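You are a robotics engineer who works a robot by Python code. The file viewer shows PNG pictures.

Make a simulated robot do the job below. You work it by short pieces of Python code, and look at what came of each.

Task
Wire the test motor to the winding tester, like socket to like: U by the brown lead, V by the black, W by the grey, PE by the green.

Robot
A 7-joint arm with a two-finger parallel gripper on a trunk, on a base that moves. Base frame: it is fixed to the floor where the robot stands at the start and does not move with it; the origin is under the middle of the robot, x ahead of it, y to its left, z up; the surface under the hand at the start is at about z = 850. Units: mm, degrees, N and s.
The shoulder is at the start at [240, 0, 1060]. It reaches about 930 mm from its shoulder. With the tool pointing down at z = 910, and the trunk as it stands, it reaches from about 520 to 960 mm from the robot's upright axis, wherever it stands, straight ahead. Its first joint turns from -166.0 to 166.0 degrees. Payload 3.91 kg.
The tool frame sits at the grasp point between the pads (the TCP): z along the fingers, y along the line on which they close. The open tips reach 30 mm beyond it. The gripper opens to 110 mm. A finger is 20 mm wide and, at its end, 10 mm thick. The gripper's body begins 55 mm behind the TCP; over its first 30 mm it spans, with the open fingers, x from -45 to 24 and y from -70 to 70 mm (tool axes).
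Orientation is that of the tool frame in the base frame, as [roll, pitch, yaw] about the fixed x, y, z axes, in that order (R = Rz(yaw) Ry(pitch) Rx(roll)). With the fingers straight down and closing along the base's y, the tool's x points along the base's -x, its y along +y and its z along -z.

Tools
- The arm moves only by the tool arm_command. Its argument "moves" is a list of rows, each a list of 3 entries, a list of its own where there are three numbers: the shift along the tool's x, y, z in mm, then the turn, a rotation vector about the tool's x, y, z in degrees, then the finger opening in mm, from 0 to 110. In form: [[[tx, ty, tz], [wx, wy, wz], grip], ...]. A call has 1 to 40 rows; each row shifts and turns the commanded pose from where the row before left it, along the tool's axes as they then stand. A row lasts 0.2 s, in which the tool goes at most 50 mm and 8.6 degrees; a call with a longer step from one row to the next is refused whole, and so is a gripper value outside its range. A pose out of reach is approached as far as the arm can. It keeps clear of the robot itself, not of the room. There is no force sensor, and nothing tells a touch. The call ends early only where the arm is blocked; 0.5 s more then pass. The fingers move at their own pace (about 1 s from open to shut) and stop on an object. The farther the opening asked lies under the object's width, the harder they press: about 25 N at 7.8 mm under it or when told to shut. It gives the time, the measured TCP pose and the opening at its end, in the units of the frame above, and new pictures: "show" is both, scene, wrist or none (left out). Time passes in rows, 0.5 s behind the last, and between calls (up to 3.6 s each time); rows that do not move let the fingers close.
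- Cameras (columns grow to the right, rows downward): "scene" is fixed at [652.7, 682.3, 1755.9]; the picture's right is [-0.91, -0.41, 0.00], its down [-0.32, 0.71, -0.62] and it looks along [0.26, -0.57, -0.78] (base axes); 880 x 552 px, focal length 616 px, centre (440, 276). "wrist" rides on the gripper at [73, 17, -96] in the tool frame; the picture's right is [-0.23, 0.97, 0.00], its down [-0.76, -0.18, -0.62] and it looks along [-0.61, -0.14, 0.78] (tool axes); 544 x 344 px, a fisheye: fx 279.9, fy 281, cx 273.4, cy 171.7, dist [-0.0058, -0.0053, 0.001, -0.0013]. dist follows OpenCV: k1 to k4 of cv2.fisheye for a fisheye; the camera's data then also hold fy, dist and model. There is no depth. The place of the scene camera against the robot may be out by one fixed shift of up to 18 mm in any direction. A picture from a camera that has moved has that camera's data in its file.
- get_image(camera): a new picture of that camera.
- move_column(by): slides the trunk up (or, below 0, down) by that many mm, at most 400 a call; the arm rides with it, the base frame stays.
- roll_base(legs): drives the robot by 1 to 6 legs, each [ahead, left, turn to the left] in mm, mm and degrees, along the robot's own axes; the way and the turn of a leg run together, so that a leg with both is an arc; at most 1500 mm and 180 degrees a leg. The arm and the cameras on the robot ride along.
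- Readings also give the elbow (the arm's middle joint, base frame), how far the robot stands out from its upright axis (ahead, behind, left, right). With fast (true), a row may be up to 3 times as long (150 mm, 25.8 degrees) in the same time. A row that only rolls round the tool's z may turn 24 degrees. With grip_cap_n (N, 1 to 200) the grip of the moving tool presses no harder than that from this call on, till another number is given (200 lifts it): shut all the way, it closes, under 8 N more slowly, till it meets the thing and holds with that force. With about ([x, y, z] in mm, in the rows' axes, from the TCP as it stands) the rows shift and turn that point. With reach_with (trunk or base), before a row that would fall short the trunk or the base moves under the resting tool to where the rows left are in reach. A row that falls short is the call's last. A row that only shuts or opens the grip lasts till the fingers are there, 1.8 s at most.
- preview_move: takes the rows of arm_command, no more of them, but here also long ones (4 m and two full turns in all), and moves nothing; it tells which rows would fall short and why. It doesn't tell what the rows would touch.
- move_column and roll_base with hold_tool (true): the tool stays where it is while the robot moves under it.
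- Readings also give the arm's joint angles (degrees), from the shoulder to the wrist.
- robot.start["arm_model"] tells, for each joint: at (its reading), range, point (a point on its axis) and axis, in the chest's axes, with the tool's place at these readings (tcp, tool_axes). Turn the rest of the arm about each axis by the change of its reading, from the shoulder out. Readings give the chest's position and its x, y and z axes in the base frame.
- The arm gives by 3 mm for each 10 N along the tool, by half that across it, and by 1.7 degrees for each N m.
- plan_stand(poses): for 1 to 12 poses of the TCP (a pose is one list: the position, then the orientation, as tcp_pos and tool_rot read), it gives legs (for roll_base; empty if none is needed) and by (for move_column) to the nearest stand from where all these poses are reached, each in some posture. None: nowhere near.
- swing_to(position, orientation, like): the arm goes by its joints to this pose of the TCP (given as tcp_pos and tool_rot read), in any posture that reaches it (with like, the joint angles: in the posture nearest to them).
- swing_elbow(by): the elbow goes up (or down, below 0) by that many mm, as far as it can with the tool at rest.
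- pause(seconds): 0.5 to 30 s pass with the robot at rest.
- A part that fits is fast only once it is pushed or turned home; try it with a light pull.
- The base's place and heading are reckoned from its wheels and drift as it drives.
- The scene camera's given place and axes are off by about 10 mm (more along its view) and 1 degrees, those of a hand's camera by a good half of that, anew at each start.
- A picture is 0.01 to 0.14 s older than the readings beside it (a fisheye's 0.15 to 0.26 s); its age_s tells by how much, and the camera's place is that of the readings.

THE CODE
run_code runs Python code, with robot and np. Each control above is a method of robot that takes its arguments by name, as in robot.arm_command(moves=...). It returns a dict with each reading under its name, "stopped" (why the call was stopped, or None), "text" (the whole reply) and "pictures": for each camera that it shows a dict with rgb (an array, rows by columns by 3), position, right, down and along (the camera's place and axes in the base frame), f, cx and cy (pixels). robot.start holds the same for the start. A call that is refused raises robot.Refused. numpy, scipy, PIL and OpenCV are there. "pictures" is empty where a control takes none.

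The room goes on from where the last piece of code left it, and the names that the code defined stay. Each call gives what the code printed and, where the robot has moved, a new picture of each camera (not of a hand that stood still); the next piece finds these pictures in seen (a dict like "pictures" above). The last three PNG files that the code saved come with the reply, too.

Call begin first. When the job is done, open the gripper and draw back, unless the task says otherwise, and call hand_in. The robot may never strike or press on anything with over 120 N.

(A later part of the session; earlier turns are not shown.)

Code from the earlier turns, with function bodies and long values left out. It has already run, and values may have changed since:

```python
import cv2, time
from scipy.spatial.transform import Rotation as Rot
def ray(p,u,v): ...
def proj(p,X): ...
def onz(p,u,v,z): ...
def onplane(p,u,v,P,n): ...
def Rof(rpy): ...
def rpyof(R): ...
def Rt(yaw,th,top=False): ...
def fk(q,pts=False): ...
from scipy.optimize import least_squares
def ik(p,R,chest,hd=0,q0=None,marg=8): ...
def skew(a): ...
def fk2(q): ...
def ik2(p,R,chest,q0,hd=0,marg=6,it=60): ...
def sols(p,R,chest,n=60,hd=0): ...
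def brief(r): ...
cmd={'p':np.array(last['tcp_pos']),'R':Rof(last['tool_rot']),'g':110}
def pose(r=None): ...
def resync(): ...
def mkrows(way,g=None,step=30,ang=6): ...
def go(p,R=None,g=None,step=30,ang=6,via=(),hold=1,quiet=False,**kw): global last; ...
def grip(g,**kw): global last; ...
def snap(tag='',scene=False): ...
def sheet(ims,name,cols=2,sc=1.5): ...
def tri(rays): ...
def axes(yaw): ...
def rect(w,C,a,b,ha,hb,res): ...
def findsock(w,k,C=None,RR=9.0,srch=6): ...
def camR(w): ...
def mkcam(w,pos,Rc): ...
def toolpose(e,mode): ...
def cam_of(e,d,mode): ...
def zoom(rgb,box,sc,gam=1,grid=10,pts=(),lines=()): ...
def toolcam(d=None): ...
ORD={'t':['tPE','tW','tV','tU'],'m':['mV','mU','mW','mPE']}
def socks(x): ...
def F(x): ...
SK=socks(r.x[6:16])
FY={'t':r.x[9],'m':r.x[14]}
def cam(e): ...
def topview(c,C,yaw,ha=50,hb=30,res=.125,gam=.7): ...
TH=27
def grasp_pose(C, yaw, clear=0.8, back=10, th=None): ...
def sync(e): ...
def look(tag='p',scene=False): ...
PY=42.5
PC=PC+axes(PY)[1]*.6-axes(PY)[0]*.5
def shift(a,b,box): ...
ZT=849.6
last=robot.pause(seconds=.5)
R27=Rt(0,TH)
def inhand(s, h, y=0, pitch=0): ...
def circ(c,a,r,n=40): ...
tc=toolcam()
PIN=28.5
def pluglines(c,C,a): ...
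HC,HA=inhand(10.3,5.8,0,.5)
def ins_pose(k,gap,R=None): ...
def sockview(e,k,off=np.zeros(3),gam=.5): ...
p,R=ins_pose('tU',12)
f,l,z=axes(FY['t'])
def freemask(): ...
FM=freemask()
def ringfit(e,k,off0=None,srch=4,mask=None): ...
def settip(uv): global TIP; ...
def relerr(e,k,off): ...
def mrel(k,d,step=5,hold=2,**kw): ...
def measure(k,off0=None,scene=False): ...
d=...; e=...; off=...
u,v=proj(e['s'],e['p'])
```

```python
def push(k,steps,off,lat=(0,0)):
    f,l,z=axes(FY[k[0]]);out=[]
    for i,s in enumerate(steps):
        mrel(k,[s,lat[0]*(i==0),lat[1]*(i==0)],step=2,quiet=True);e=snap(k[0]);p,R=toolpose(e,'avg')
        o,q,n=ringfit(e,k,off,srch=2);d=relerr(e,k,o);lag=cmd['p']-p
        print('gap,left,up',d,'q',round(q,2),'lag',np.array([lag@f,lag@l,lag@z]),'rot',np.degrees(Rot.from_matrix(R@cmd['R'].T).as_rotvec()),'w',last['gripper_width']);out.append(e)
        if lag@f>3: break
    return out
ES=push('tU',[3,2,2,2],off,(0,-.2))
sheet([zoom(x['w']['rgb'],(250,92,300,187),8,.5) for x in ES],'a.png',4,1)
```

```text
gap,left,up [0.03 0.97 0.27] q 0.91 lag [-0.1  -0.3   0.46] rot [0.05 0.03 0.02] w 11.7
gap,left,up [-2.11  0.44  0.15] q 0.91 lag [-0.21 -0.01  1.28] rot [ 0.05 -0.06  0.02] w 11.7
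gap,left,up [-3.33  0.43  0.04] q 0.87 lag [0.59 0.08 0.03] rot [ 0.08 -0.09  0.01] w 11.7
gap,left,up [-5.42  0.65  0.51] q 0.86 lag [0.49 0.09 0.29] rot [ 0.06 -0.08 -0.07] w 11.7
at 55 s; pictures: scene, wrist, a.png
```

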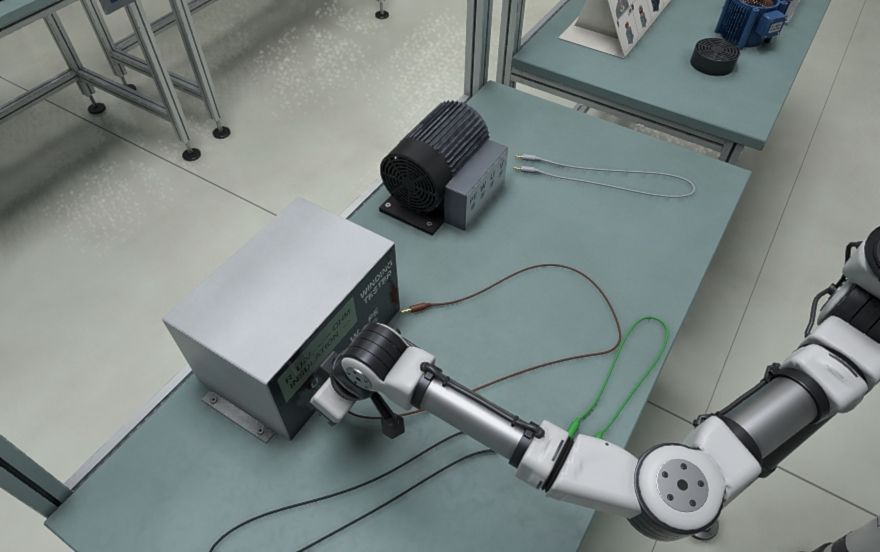

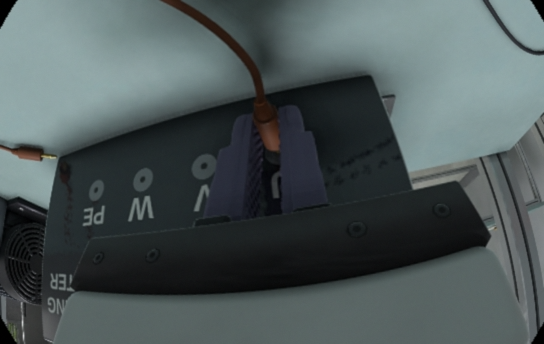

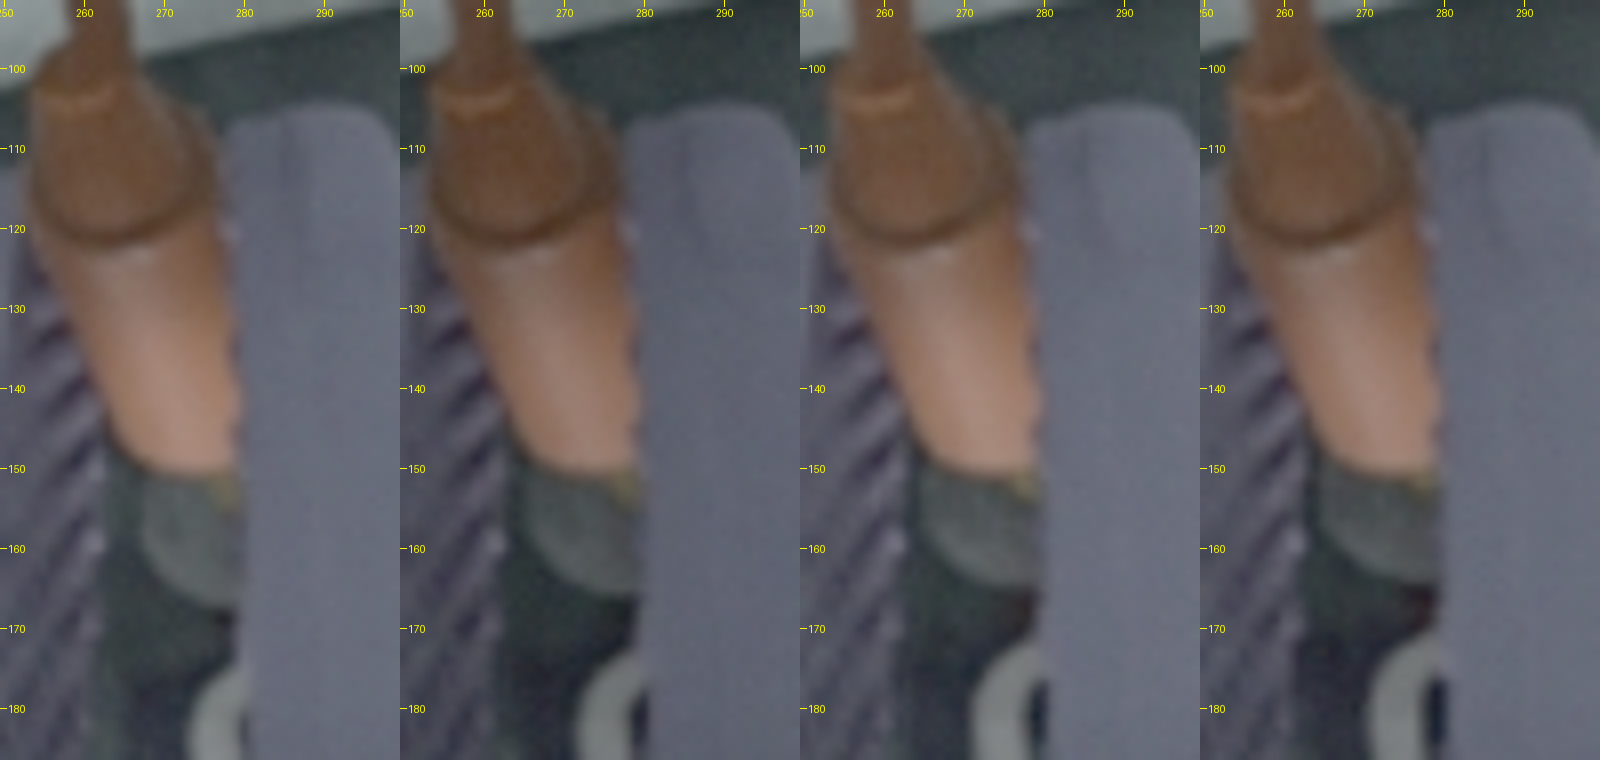

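```python
ES=push('tU',[3,3,2,2,2,1.5,1.5],off)
sheet([zoom(x['w']['rgb'],(250,92,300,187),8,.5) for x in ES[-4:]],'a.png',4,1)
```

```text
gap,left,up [-8.03  0.48  0.21] q 0.91 lag [0.89 0.57 0.25] rot [ 0.04 -0.09 -0.08] w 11.7
gap,left,up [-10.22   0.35  -0.19] q 0.93 lag [ 1.66 -0.31  0.33] rot [-0.02  0.01 -0.03] w 11.7
gap,left,up [-12.2    0.52   0.1 ] q 0.91 lag [ 1.64 -0.37  0.39] rot [-0.52  0.16 -0.14] w 11.7
gap,left,up [-12.35   0.36  -0.11] q 0.93 lag [ 3.42 -0.24 -0.47] rot [-0.52  0.31 -0.06] w 11.7
at 59 s; pictures: scene, wrist, a.png
```

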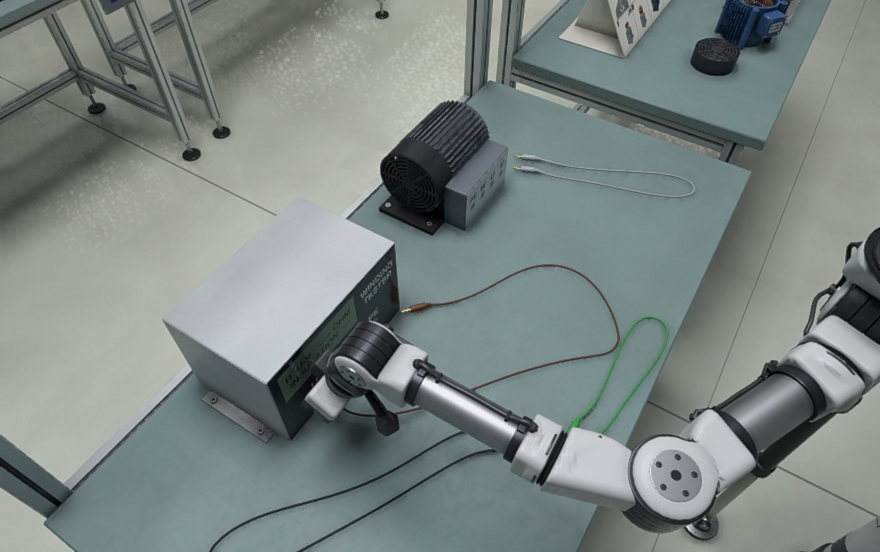

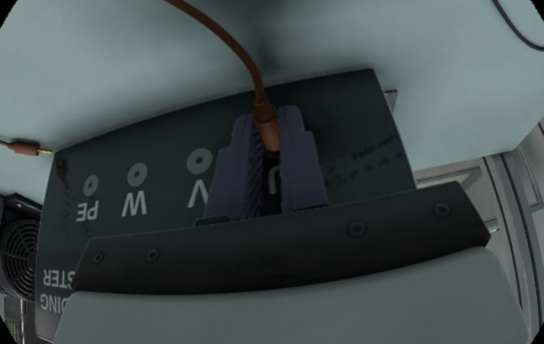

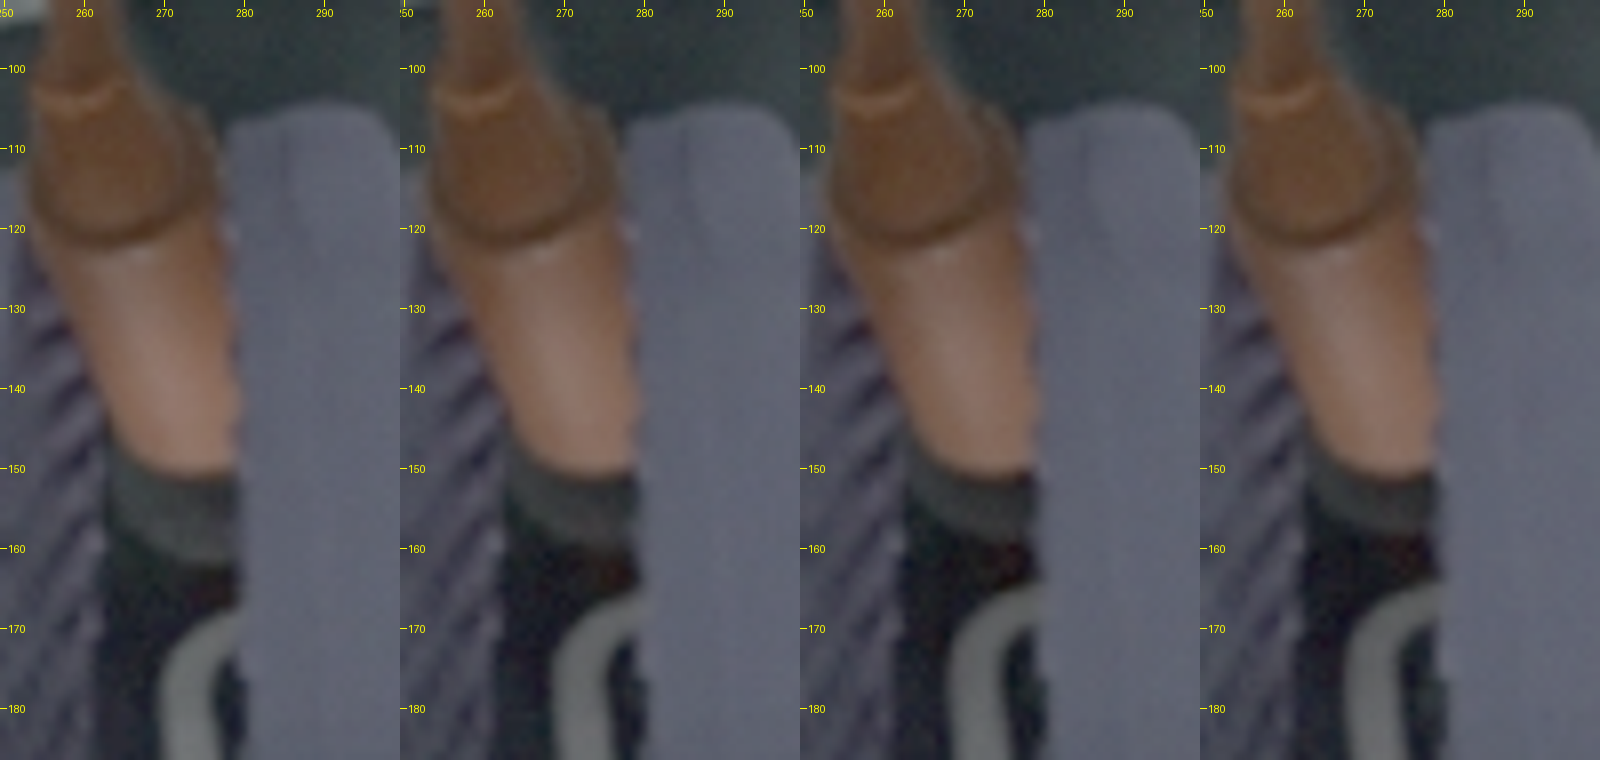

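```python
def facefit(e,dev,extra=()):
    # shift of the face as seen from this picture (from the visible whole rings)
    c=cam(e);o=[(j,uv) for j in ORD[dev] for uv,sc,X in [findsock(c,j)] if sc>.96]+list(extra)
    if len(o)<2: return None
    r=least_squares(lambda x:np.r_[np.ravel([proj(c,SK[j]+x)-uv for j,uv in o])/.15,x/3],np.zeros(3));return r.x
def push(k,steps,off,lat=(0,0),maxlag=3):
    f,l,z=axes(FY[k[0]]);out=[]
    for i,s in enumerate(steps):
        mrel(k,[s,lat[0]*(i==0),lat[1]*(i==0)],step=2,quiet=True);e=snap(k[0]);p,R=toolpose(e,'avg')
        o,q,n=ringfit(e,k,off,srch=2);d=relerr(e,k,o);lag=cmd['p']-p
        ff=facefit(e,k[0]);dv=relerr(e,k,ff) if ff is not None else None
        print('gap,l,u',d,'q',round(q,2),'vis',dv,'lag',np.array([lag@f,lag@l,lag@z]),'rot',np.degrees(Rot.from_matrix(R@cmd['R'].T).as_rotvec()),'w',last['gripper_width']);out.append(e)
        if lag@f>maxlag: break
    return out
for x in ES: print(relerr(x,'tU',facefit(x,'t')))
ES=push('tU',[1.5,1.5,1.5,1.5],off,maxlag=5.5)
sheet([zoom(x['w']['rgb'],(250,92,300,187),8,.5) for x in ES[-4:]],'a.png',4,1)
```

```text
[-7.18  0.22 -0.57]
[-9.03 -0.22 -0.77]
[-10.93   0.08   0.23]
[-10.86  -0.2   -0.72]
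gap,l,u [-12.73   0.31  -0.16] q 0.95 vis [-11.39  -0.23  -0.73] lag [ 4.5   0.05 -0.49] rot [-0.57  0.41 -0.13] w 11.7
gap,l,u [-15.95   0.78   0.26] q 0.94 vis [-13.9   -0.14  -0.73] lag [ 2.83 -0.88 -0.23] rot [-0.55  0.28 -0.11] w 11.7
gap,l,u [-16.11   0.74  -0.29] q 0.85 vis [-15.4   -0.02  -0.55] lag [ 4.16 -0.89  0.23] rot [-0.6   0.32 -0.19] w 11.7
gap,l,u [-16.48   0.69  -0.3 ] q 0.84 vis [-15.85  -0.06  -0.6 ] lag [ 5.25 -0.88  0.2 ] rot [-0.61  0.42 -0.19] w 11.7
at 62 s; pictures: scene, wrist, a.png
```

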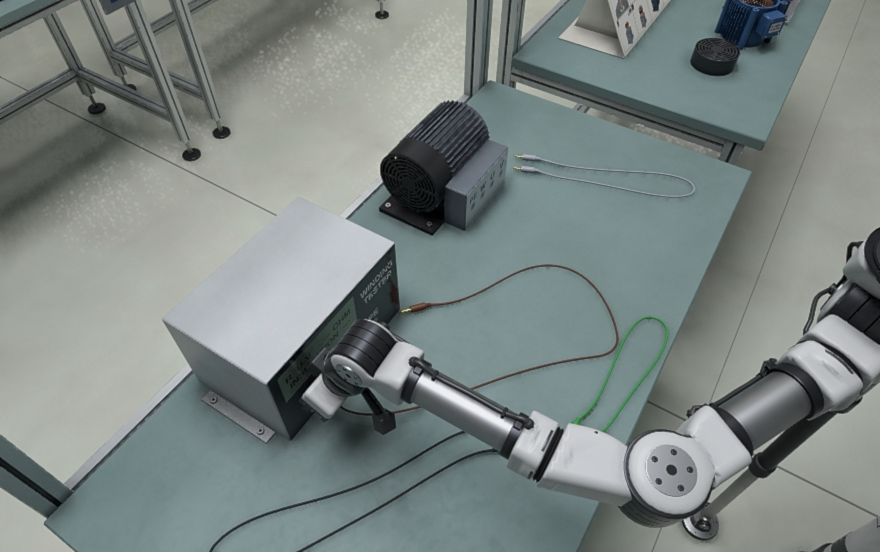

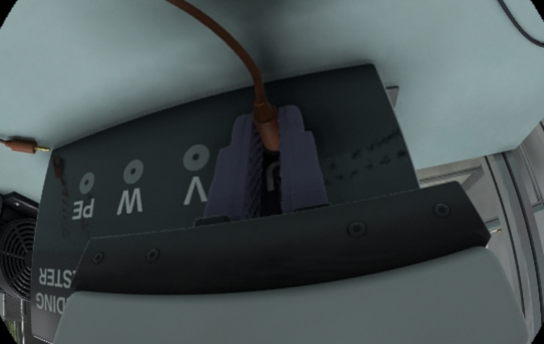

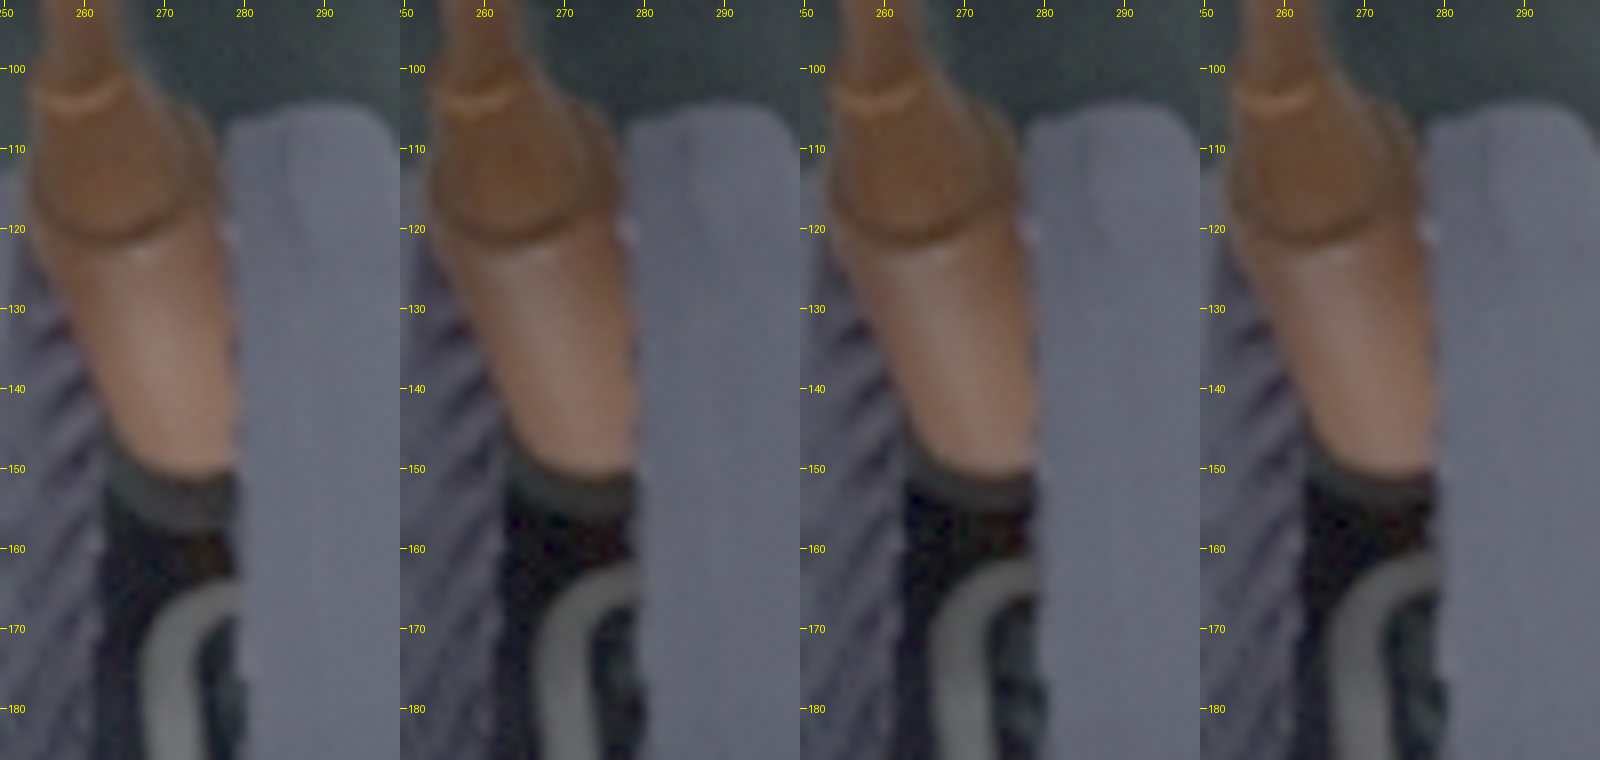

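```python
E1=push('tU',[1.5],off,maxlag=8)
E2=push('tU',[-3,-3,-1.5],off,maxlag=8)
sheet([zoom(x['w']['rgb'],(250,92,300,187),8,.5) for x in E1+E2],'a.png',4,1)
```

```text
gap,l,u [-16.62   0.42  -0.66] q 0.88 vis [-15.83  -0.09  -0.62] lag [ 6.51 -0.75  0.13] rot [-0.61  0.64 -0.15] w 11.7
gap,l,u [-16.87   0.51  -0.64] q 0.87 vis [-16.16   0.07  -0.54] lag [ 3.4  -0.53  0.26] rot [-0.57  0.33 -0.24] w 11.7
gap,l,u [-16.79   0.26  -0.51] q 0.89 vis [-16.19   0.11  -0.43] lag [ 0.62 -0.49  0.78] rot [-0.62  0.01 -0.19] w 11.7
gap,l,u [-16.31   0.69  -0.4 ] q 0.87 vis [-16.17   0.1   -0.52] lag [-0.21 -0.19  0.76] rot [-0.56 -0.44 -0.14] w 11.7
at 65 s; pictures: scene, wrist, a.png
```

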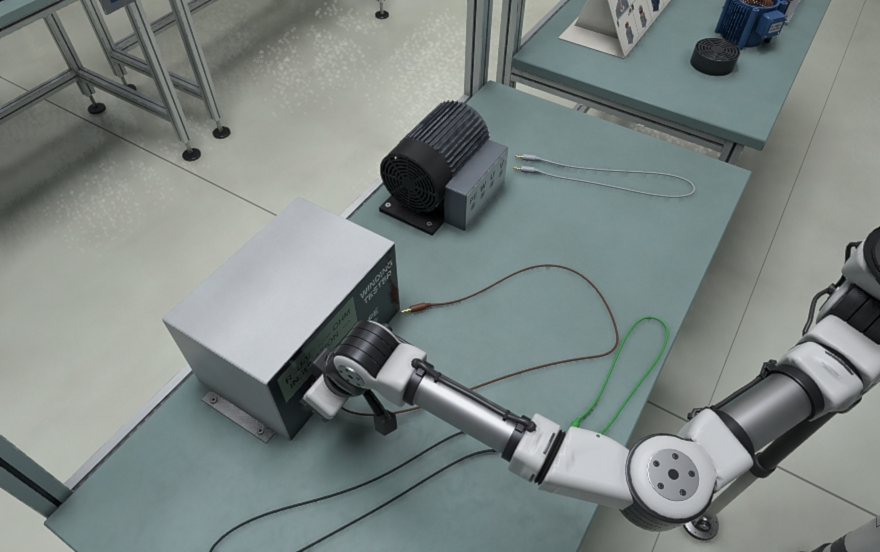

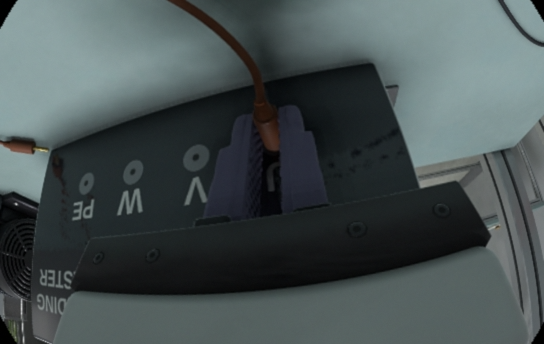

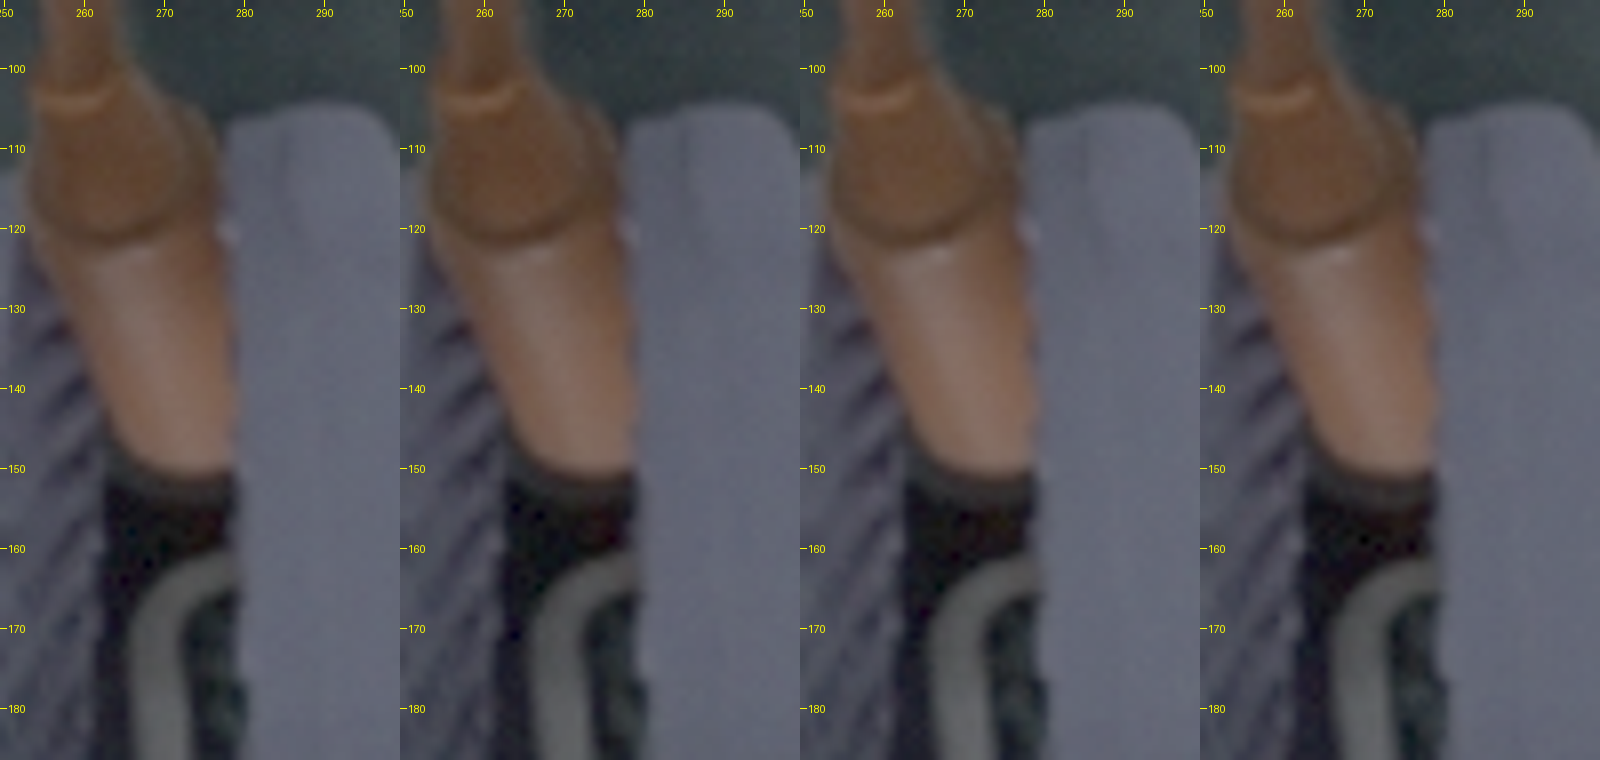

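```python
E2=push('tU',[-1.5,6,-3.5],off,maxlag=8)
def release(k):
    grip(26);mrel(k,[-4,0,14],step=7,hold=0,quiet=True);mrel(k,[-35,0,45],step=20,hold=2)
release('tU');e=look('t',True)
u,v=proj(e['s'],SK['tU']);sheet([zoom(e['s']['rgb'],(u-40,v-35,u+50,v+45),8,.7),zoom(e['w']['rgb'],(230,60,320,140),8,.6)],'a.png',2,1)
```

```text
gap,l,u [-16.92   0.84  -0.18] q 0.91 vis [-15.98   0.03  -0.6 ] lag [-2.25  0.31  0.54] rot [-0.48 -0.61 -0.04] w 11.7
gap,l,u [-16.4    0.25  -0.62] q 0.87 vis [-16.11   0.08  -0.56] lag [ 3.84 -1.26 -0.19] rot [-0.52  0.37 -0.16] w 11.7
gap,l,u [-16.82   0.66  -0.32] q 0.9 vis [-15.97   0.06  -0.48] lag [ 0.21 -0.96  0.05] rot [-0.58 -0.25 -0.06] w 11.7
grip 25.8 None
at [951.9 344.2 982.2] err [ 0.03  0.8  -1.86] rot [-0.   -0.07 -0.04] w 25.8 q [-68  88  80  77 -85 -73   0] elz 1111.1
at 71 s; pictures: scene, wrist, a.png
```

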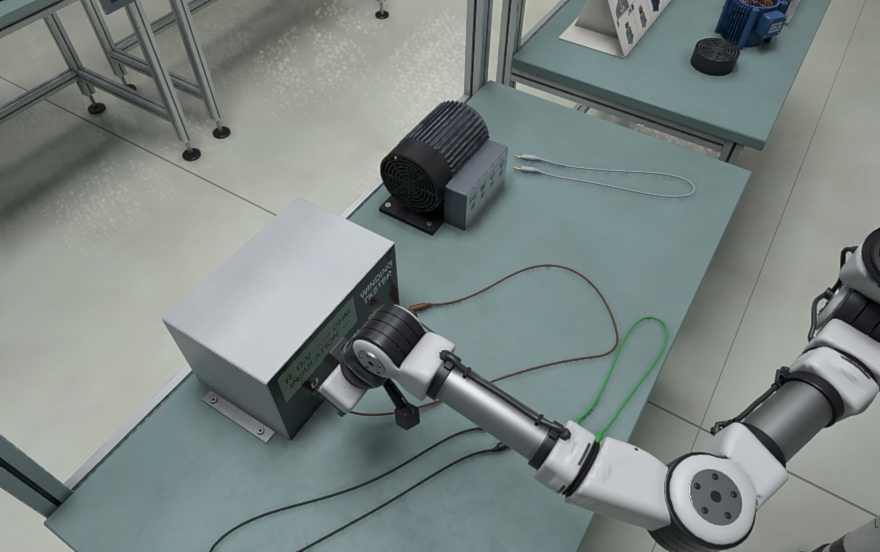

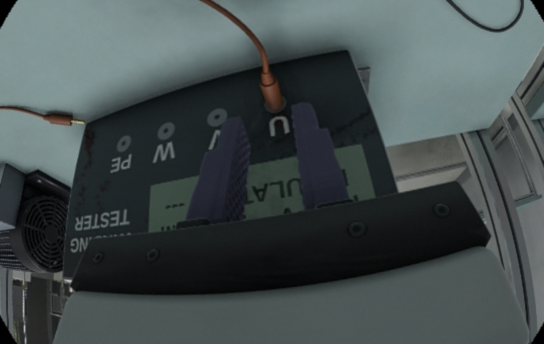

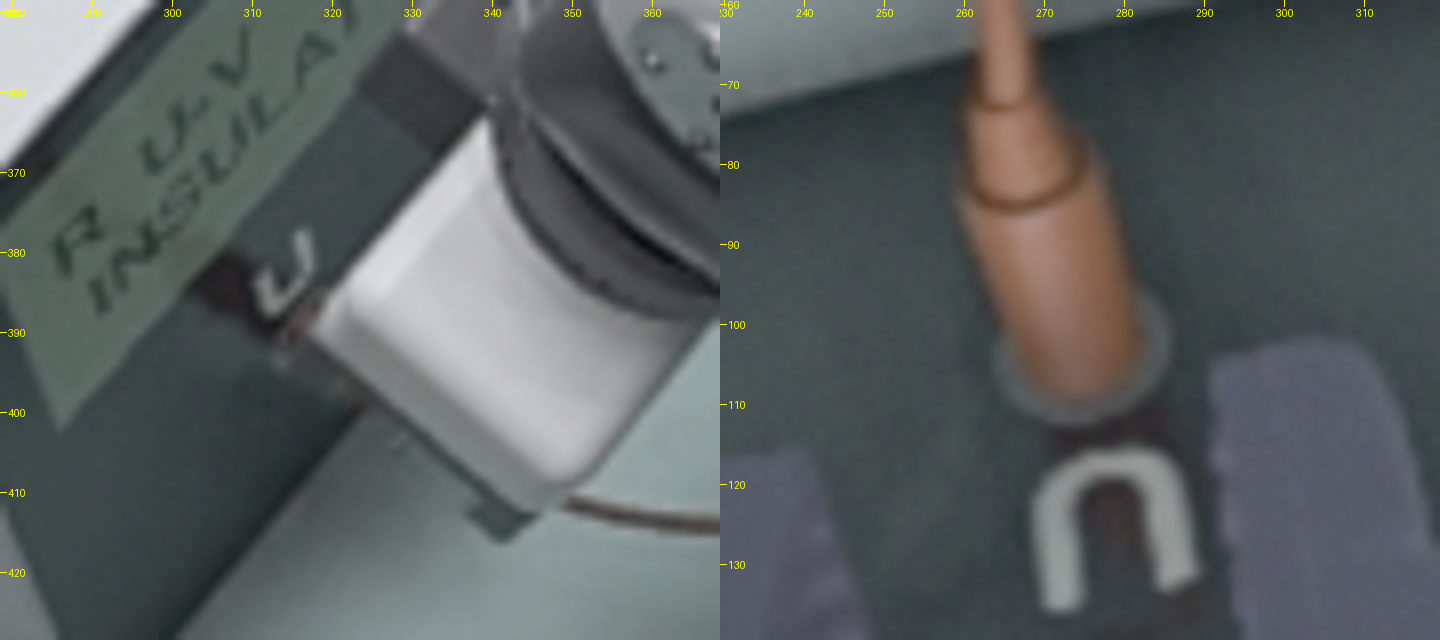

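```python
def hover(C,yaw,via=(),dz=22,g=28,step=30):
    global PC,PY
    PC=np.array([C[0],C[1],ZT+6]);PY=yaw
    p,R=grasp_pose(PC,PY,clear=0)
    go(p+[0,0,dz],R,g=g,via=list(via)+[(p+[0,0,dz+40]-axes(yaw)[0]*10,R)],hold=2,step=step);e=look(scene=True)
    sheet([topview(cam(e),PC,PY,50,20)],'a.png',1,1.5);return e
f,l,z=axes(42)
e=hover(np.array([982.3,118.7,0])-f*28.5,42,via=[([900,250,1000],Rt(10,TH))])
```

```text
at [950.1  88.2 904.2] err [ 0.21 -1.32  1.42] rot [-0.4   0.31 -0.05] w 27.8 q [-45  86  93  94 -59 -88 -92] elz 1102.8
at 74 s; pictures: scene, wrist, a.png
```

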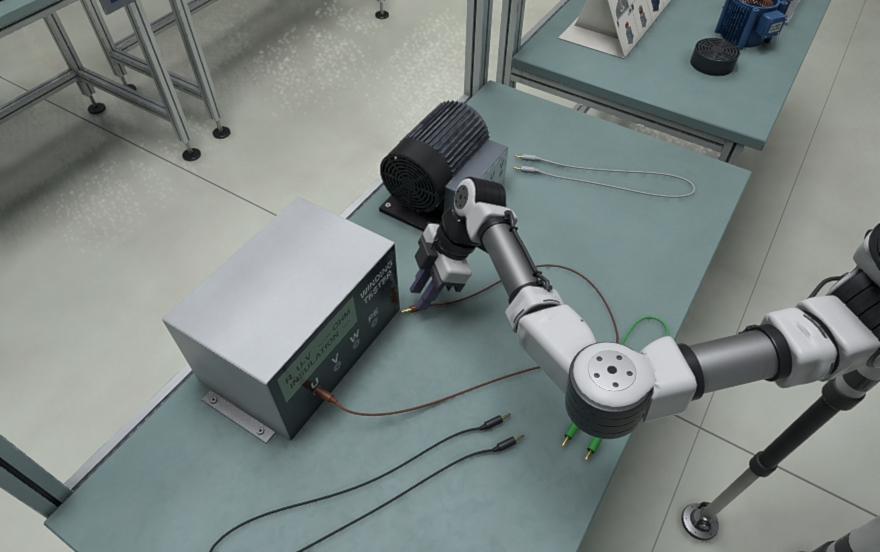

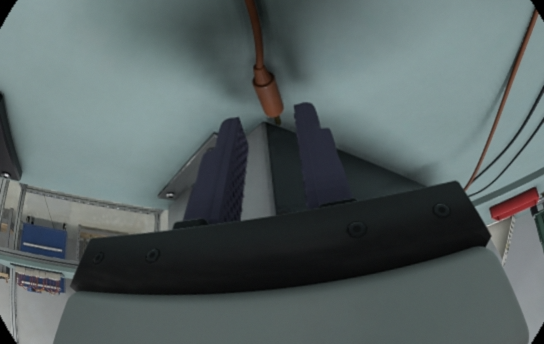

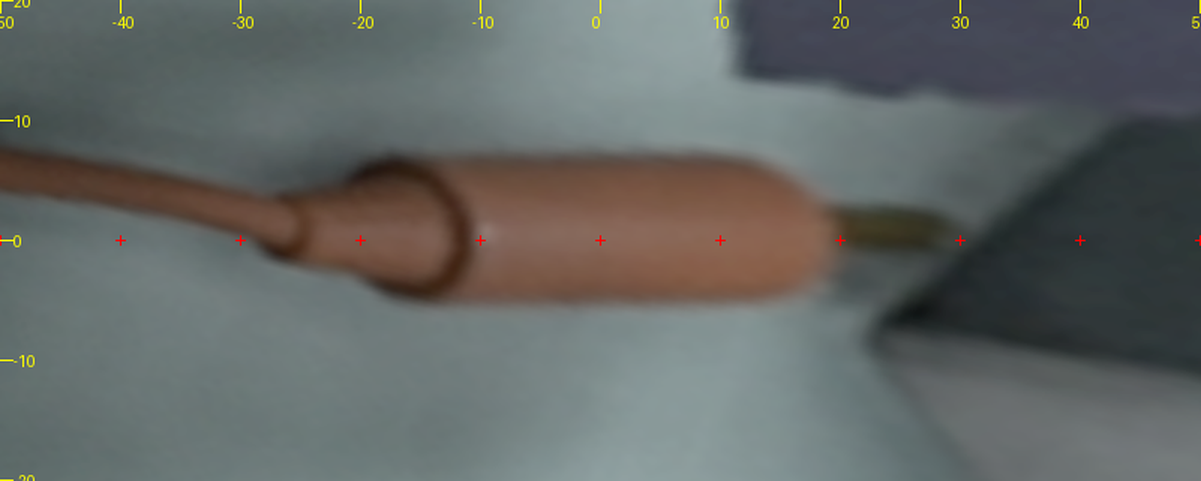

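```python
def pick(da=0,dl=0,dyaw=0,lift=(-25,0,45)):
    global PC,PY
    f,l,z=axes(PY);PC=PC+f*da+l*dl;PY+=dyaw;f,l,z=axes(PY)
    p,R=grasp_pose(PC,PY,clear=0)
    go(p+[0,0,6],R,step=8,hold=2,quiet=True);look('d')
    go(p+[0,0,0.1],R,step=3,hold=2);e0=snap('d');print('tip height',(toolpose(e0,'avg')[0]-p)[2])
    grip(0);e1=look('g')
    go(cmd['p']+[0,0,12],step=6,hold=0,quiet=True)
    go(cmd['p']+f*lift[0]+l*lift[1]+z*lift[2],step=15,hold=2);e2=look('h',True)
    Cc,a=inhand(10.3,5.8,0,.5)
    sheet([zoom(e['w']['rgb'],(235,85,305,175),8,.6,lines=pluglines(tc,Cc,a)) for e in(e0,e1,e2)],'a.png',3,1)
pick(0.3,.9)
```

```text
at [949.9  89.6 880.1] err [ 0.39 -0.79 -0.78] rot [ 0.33  0.03 -0.06] w 27.8 q [-44  84  94  94 -56 -87 -93] elz 1094.4
tip height -0.04516990575689306
grip 11.8 None
at [929.6  72.7 939.1] err [-1.54  0.32  2.03] rot [ 0.08 -0.04  0.09] w 11.8 q [-45  87  89  99 -60 -94 -94] elz 1116.6
at 79 s; pictures: scene, wrist, a.png
```

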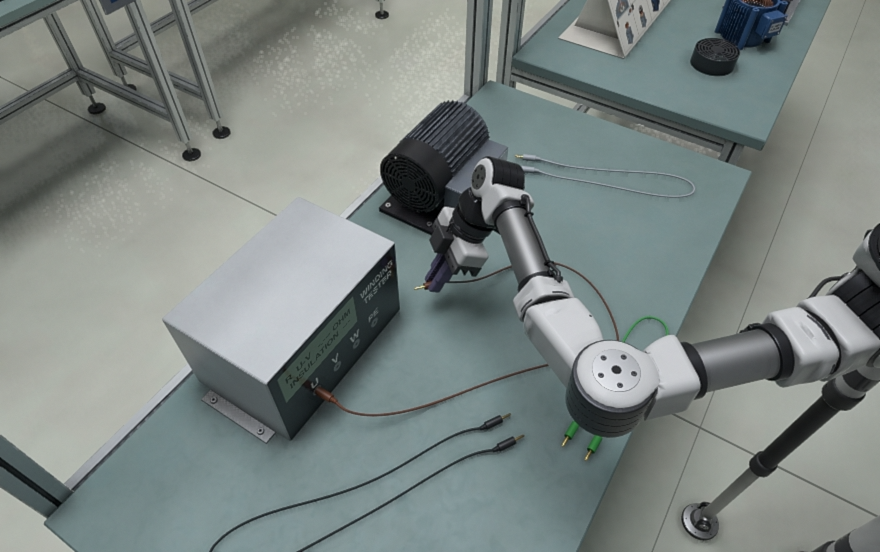

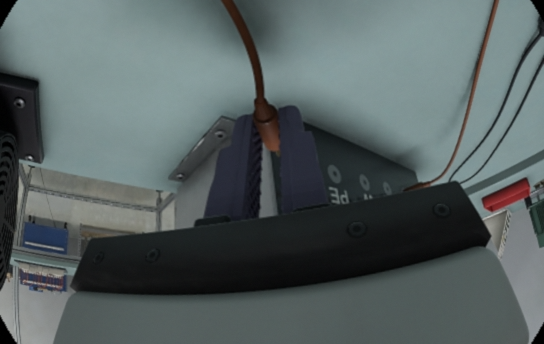

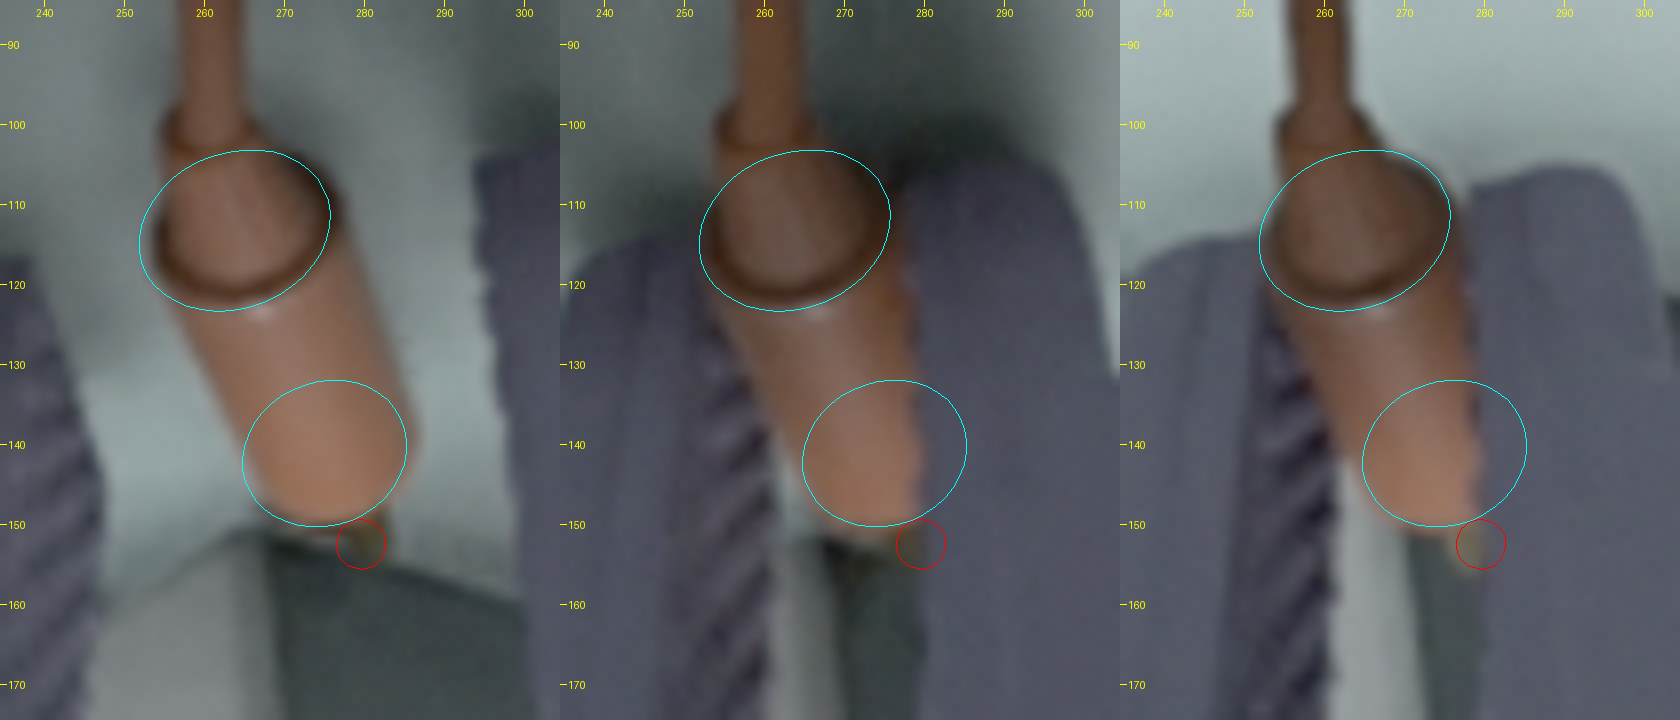

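```python
def approach(k,via=(),step=20):
    p,R=ins_pose(k,35);f,l,z=axes(FY[k[0]])
    go(p+[0,0,8],R,via=via,step=step,hold=1,quiet=True);look(k[0])
    p,R=ins_pose(k,10)
    go(p+l*4,R,step=10,hold=2);e,off,d=measure(k,scene=True)
    sheet(sockview(e,k,off),'a.png',2,1);return e,off,d
e,off,d=approach('mU',via=[([860,-20,945],Rt(15,TH))])
```

```text
at [ 885.1 -203.3  925.9] err [-2.46  0.15 -0.29] rot [ 0.07 -0.11 -0.13] w 11.8 q [-22  86  89 100 -62 -83 -71] elz 1103.9
off [-0.01 -0.11 -1.17] q 0.97 -> gap,left,up [11.88 -3.6  -1.07] {'mPE': [-0.1, -0.5, -1.1]}
at 84 s; pictures: scene, wrist, a.png
```

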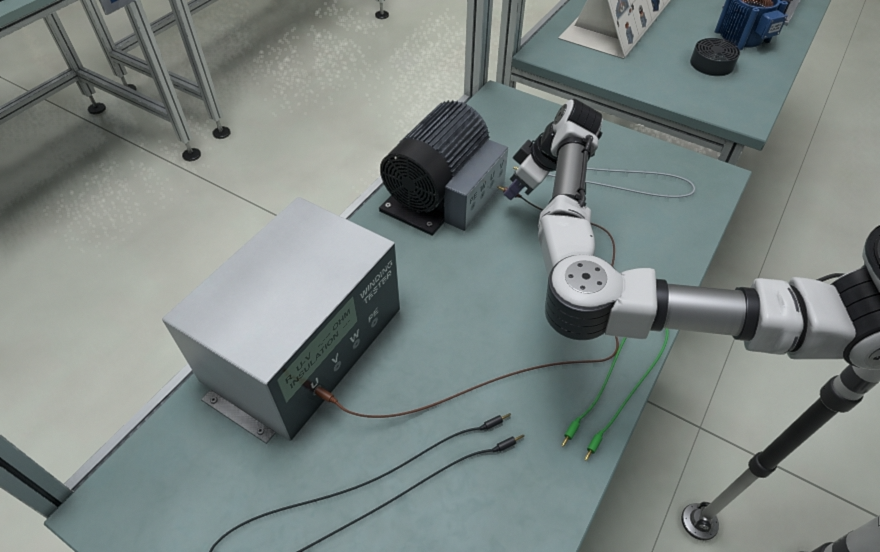

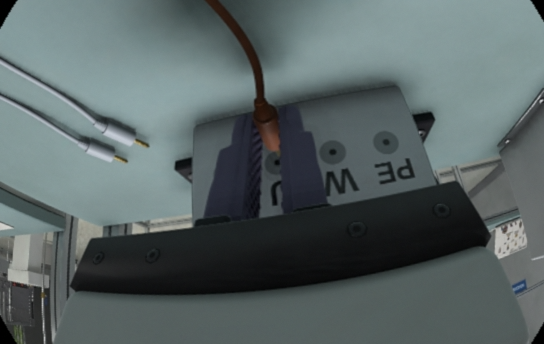

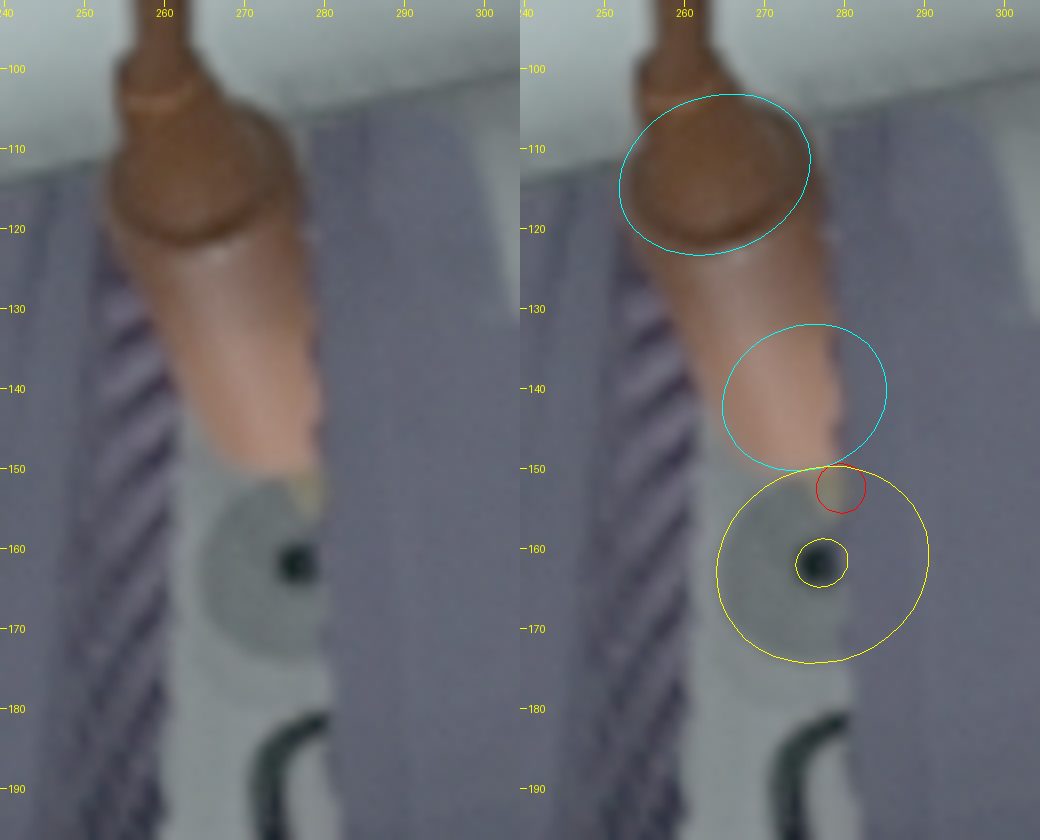

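```python
def start_in(k,tipuv,e,off):
    settip(tipuv);d=relerr(e,k,off);B=np.array([0,.35,0])
    mrel(k,d-B-[5,0,0],quiet=True);e,off,d=measure(k)
    mrel(k,d-B-[2,0,0],quiet=True);e,off,d=measure(k)
    la=(d-B)[1:]*.7
    ES=push(k,[2.5,2,2,2],off,la,maxlag=2.5)
    sheet([zoom(x['w']['rgb'],(250,92,300,187),8,.5) for x in [e]+ES[-3:]],'a.png',4,1);return off
off=start_in('mU',(278.8,153.2),e,off)
```

```text
tip shift [ 0.08 -0.58  0.29]
off [-0.07 -0.5  -0.46] q 0.94 -> gap,left,up [ 4.7  -0.35 -0.06] {'mW': [-0.1, -0.9, 0.0], 'mPE': [-0.1, -1.0, 0.0]}
off [-0.01 -0.05 -0.41] q 0.93 -> gap,left,up [ 1.16  0.18 -0.14] {'mW': [-0.1, -0.5, 0.2], 'mPE': [-0.1, -0.6, 0.2]}
gap,l,u [ 0.21  0.35 -0.41] q 0.92 vis None lag [ 1.53 -1.09  0.77] rot [-0.06  0.06 -0.01] w 11.8
gap,l,u [-2.46  0.76 -0.09] q 0.94 vis None lag [ 0.86 -0.07 -0.13] rot [-0.03  0.05 -0.01] w 11.8
gap,l,u [-2.9   0.05  0.08] q 0.9 vis None lag [2.4  0.05 0.28] rot [-0.05  0.12 -0.1 ] w 11.8
gap,l,u [-5.29  0.57  0.19] q 0.91 vis None lag [1.95 0.17 0.9 ] rot [0.02 0.26 0.01] w 11.8
at 89 s; pictures: scene, wrist, a.png
```

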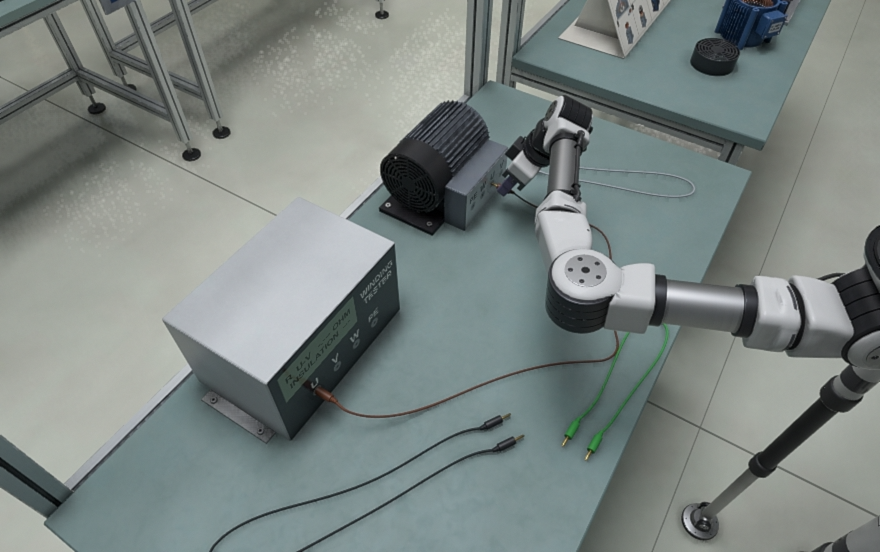

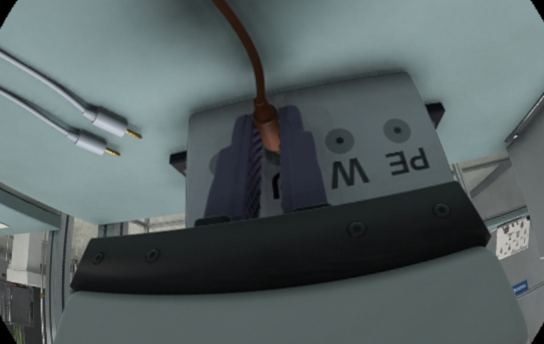

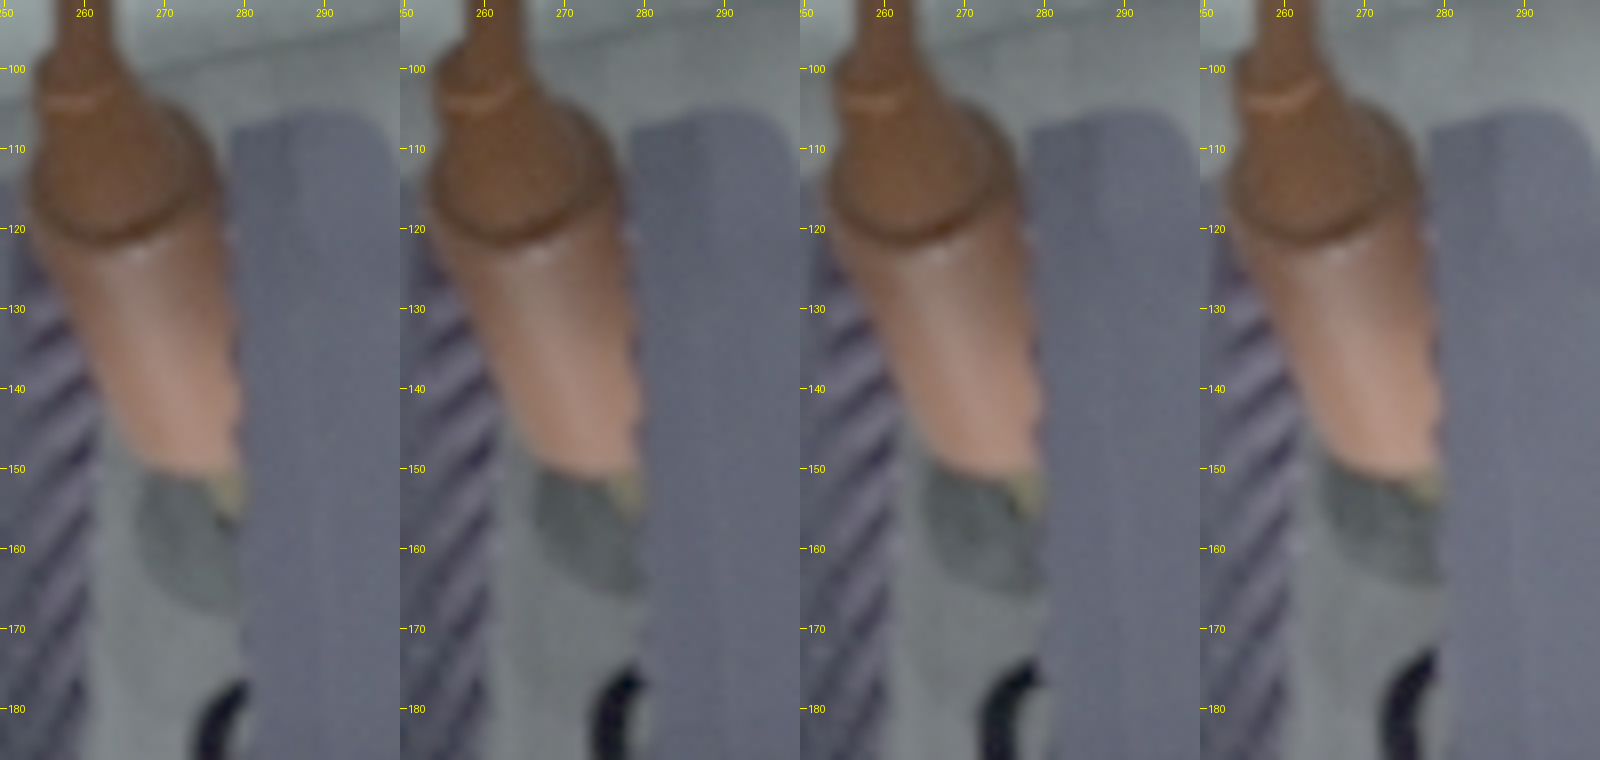

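```python
def home(k,off):
    ES=push(k,[3,3,2,2,2,2,1.5,1.5,1.5,1.5],off,maxlag=6.5)
    sheet([zoom(x['w']['rgb'],(250,92,300,187),8,.5) for x in ES[-4:]],'a.png',4,1);return ES
ES=home('mU',off)
```

```text
gap,l,u [-8.3   0.88  0.73] q 0.96 vis None lag [1.9  0.15 1.12] rot [ 0.04  0.32 -0.08] w 11.8
gap,l,u [-10.82   0.74   0.62] q 0.95 vis None lag [ 2.43 -0.15  0.78] rot [0.08 0.21 0.06] w 11.8
gap,l,u [-13.21   0.98   1.04] q 0.92 vis None lag [2.   0.23 0.68] rot [ 0.1   0.28 -0.07] w 11.8
gap,l,u [-13.63   0.89   0.96] q 0.92 vis None lag [ 3.54 -0.73  0.83] rot [ 0.08  0.39 -0.07] w 11.8
gap,l,u [-14.28   0.8    0.85] q 0.92 vis None lag [4.8  0.29 1.09] rot [0.2  0.58 0.02] w 11.8
gap,l,u [-15.82   0.94   1.18] q 0.94 vis None lag [ 5.2  -0.09  0.22] rot [0.25 0.72 0.11] w 11.8
gap,l,u [-18.5    0.82   1.04] q 0.91 vis None lag [4.08 0.51 0.37] rot [0.15 0.58 0.08] w 11.8
gap,l,u [-19.36   0.61   1.08] q 0.84 vis None lag [ 4.7   0.41 -0.35] rot [0.25 0.61 0.16] w 11.8
gap,l,u [-19.61   0.61   1.1 ] q 0.87 vis None lag [ 5.88  0.8  -0.75] rot [0.25 0.76 0.11] w 11.8
gap,l,u [-19.04   0.57   0.84] q 0.9 vis None lag [ 7.91  0.46 -0.25] rot [0.33 0.84 0.07] w 11.8
at 97 s; pictures: scene, wrist, a.png
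```

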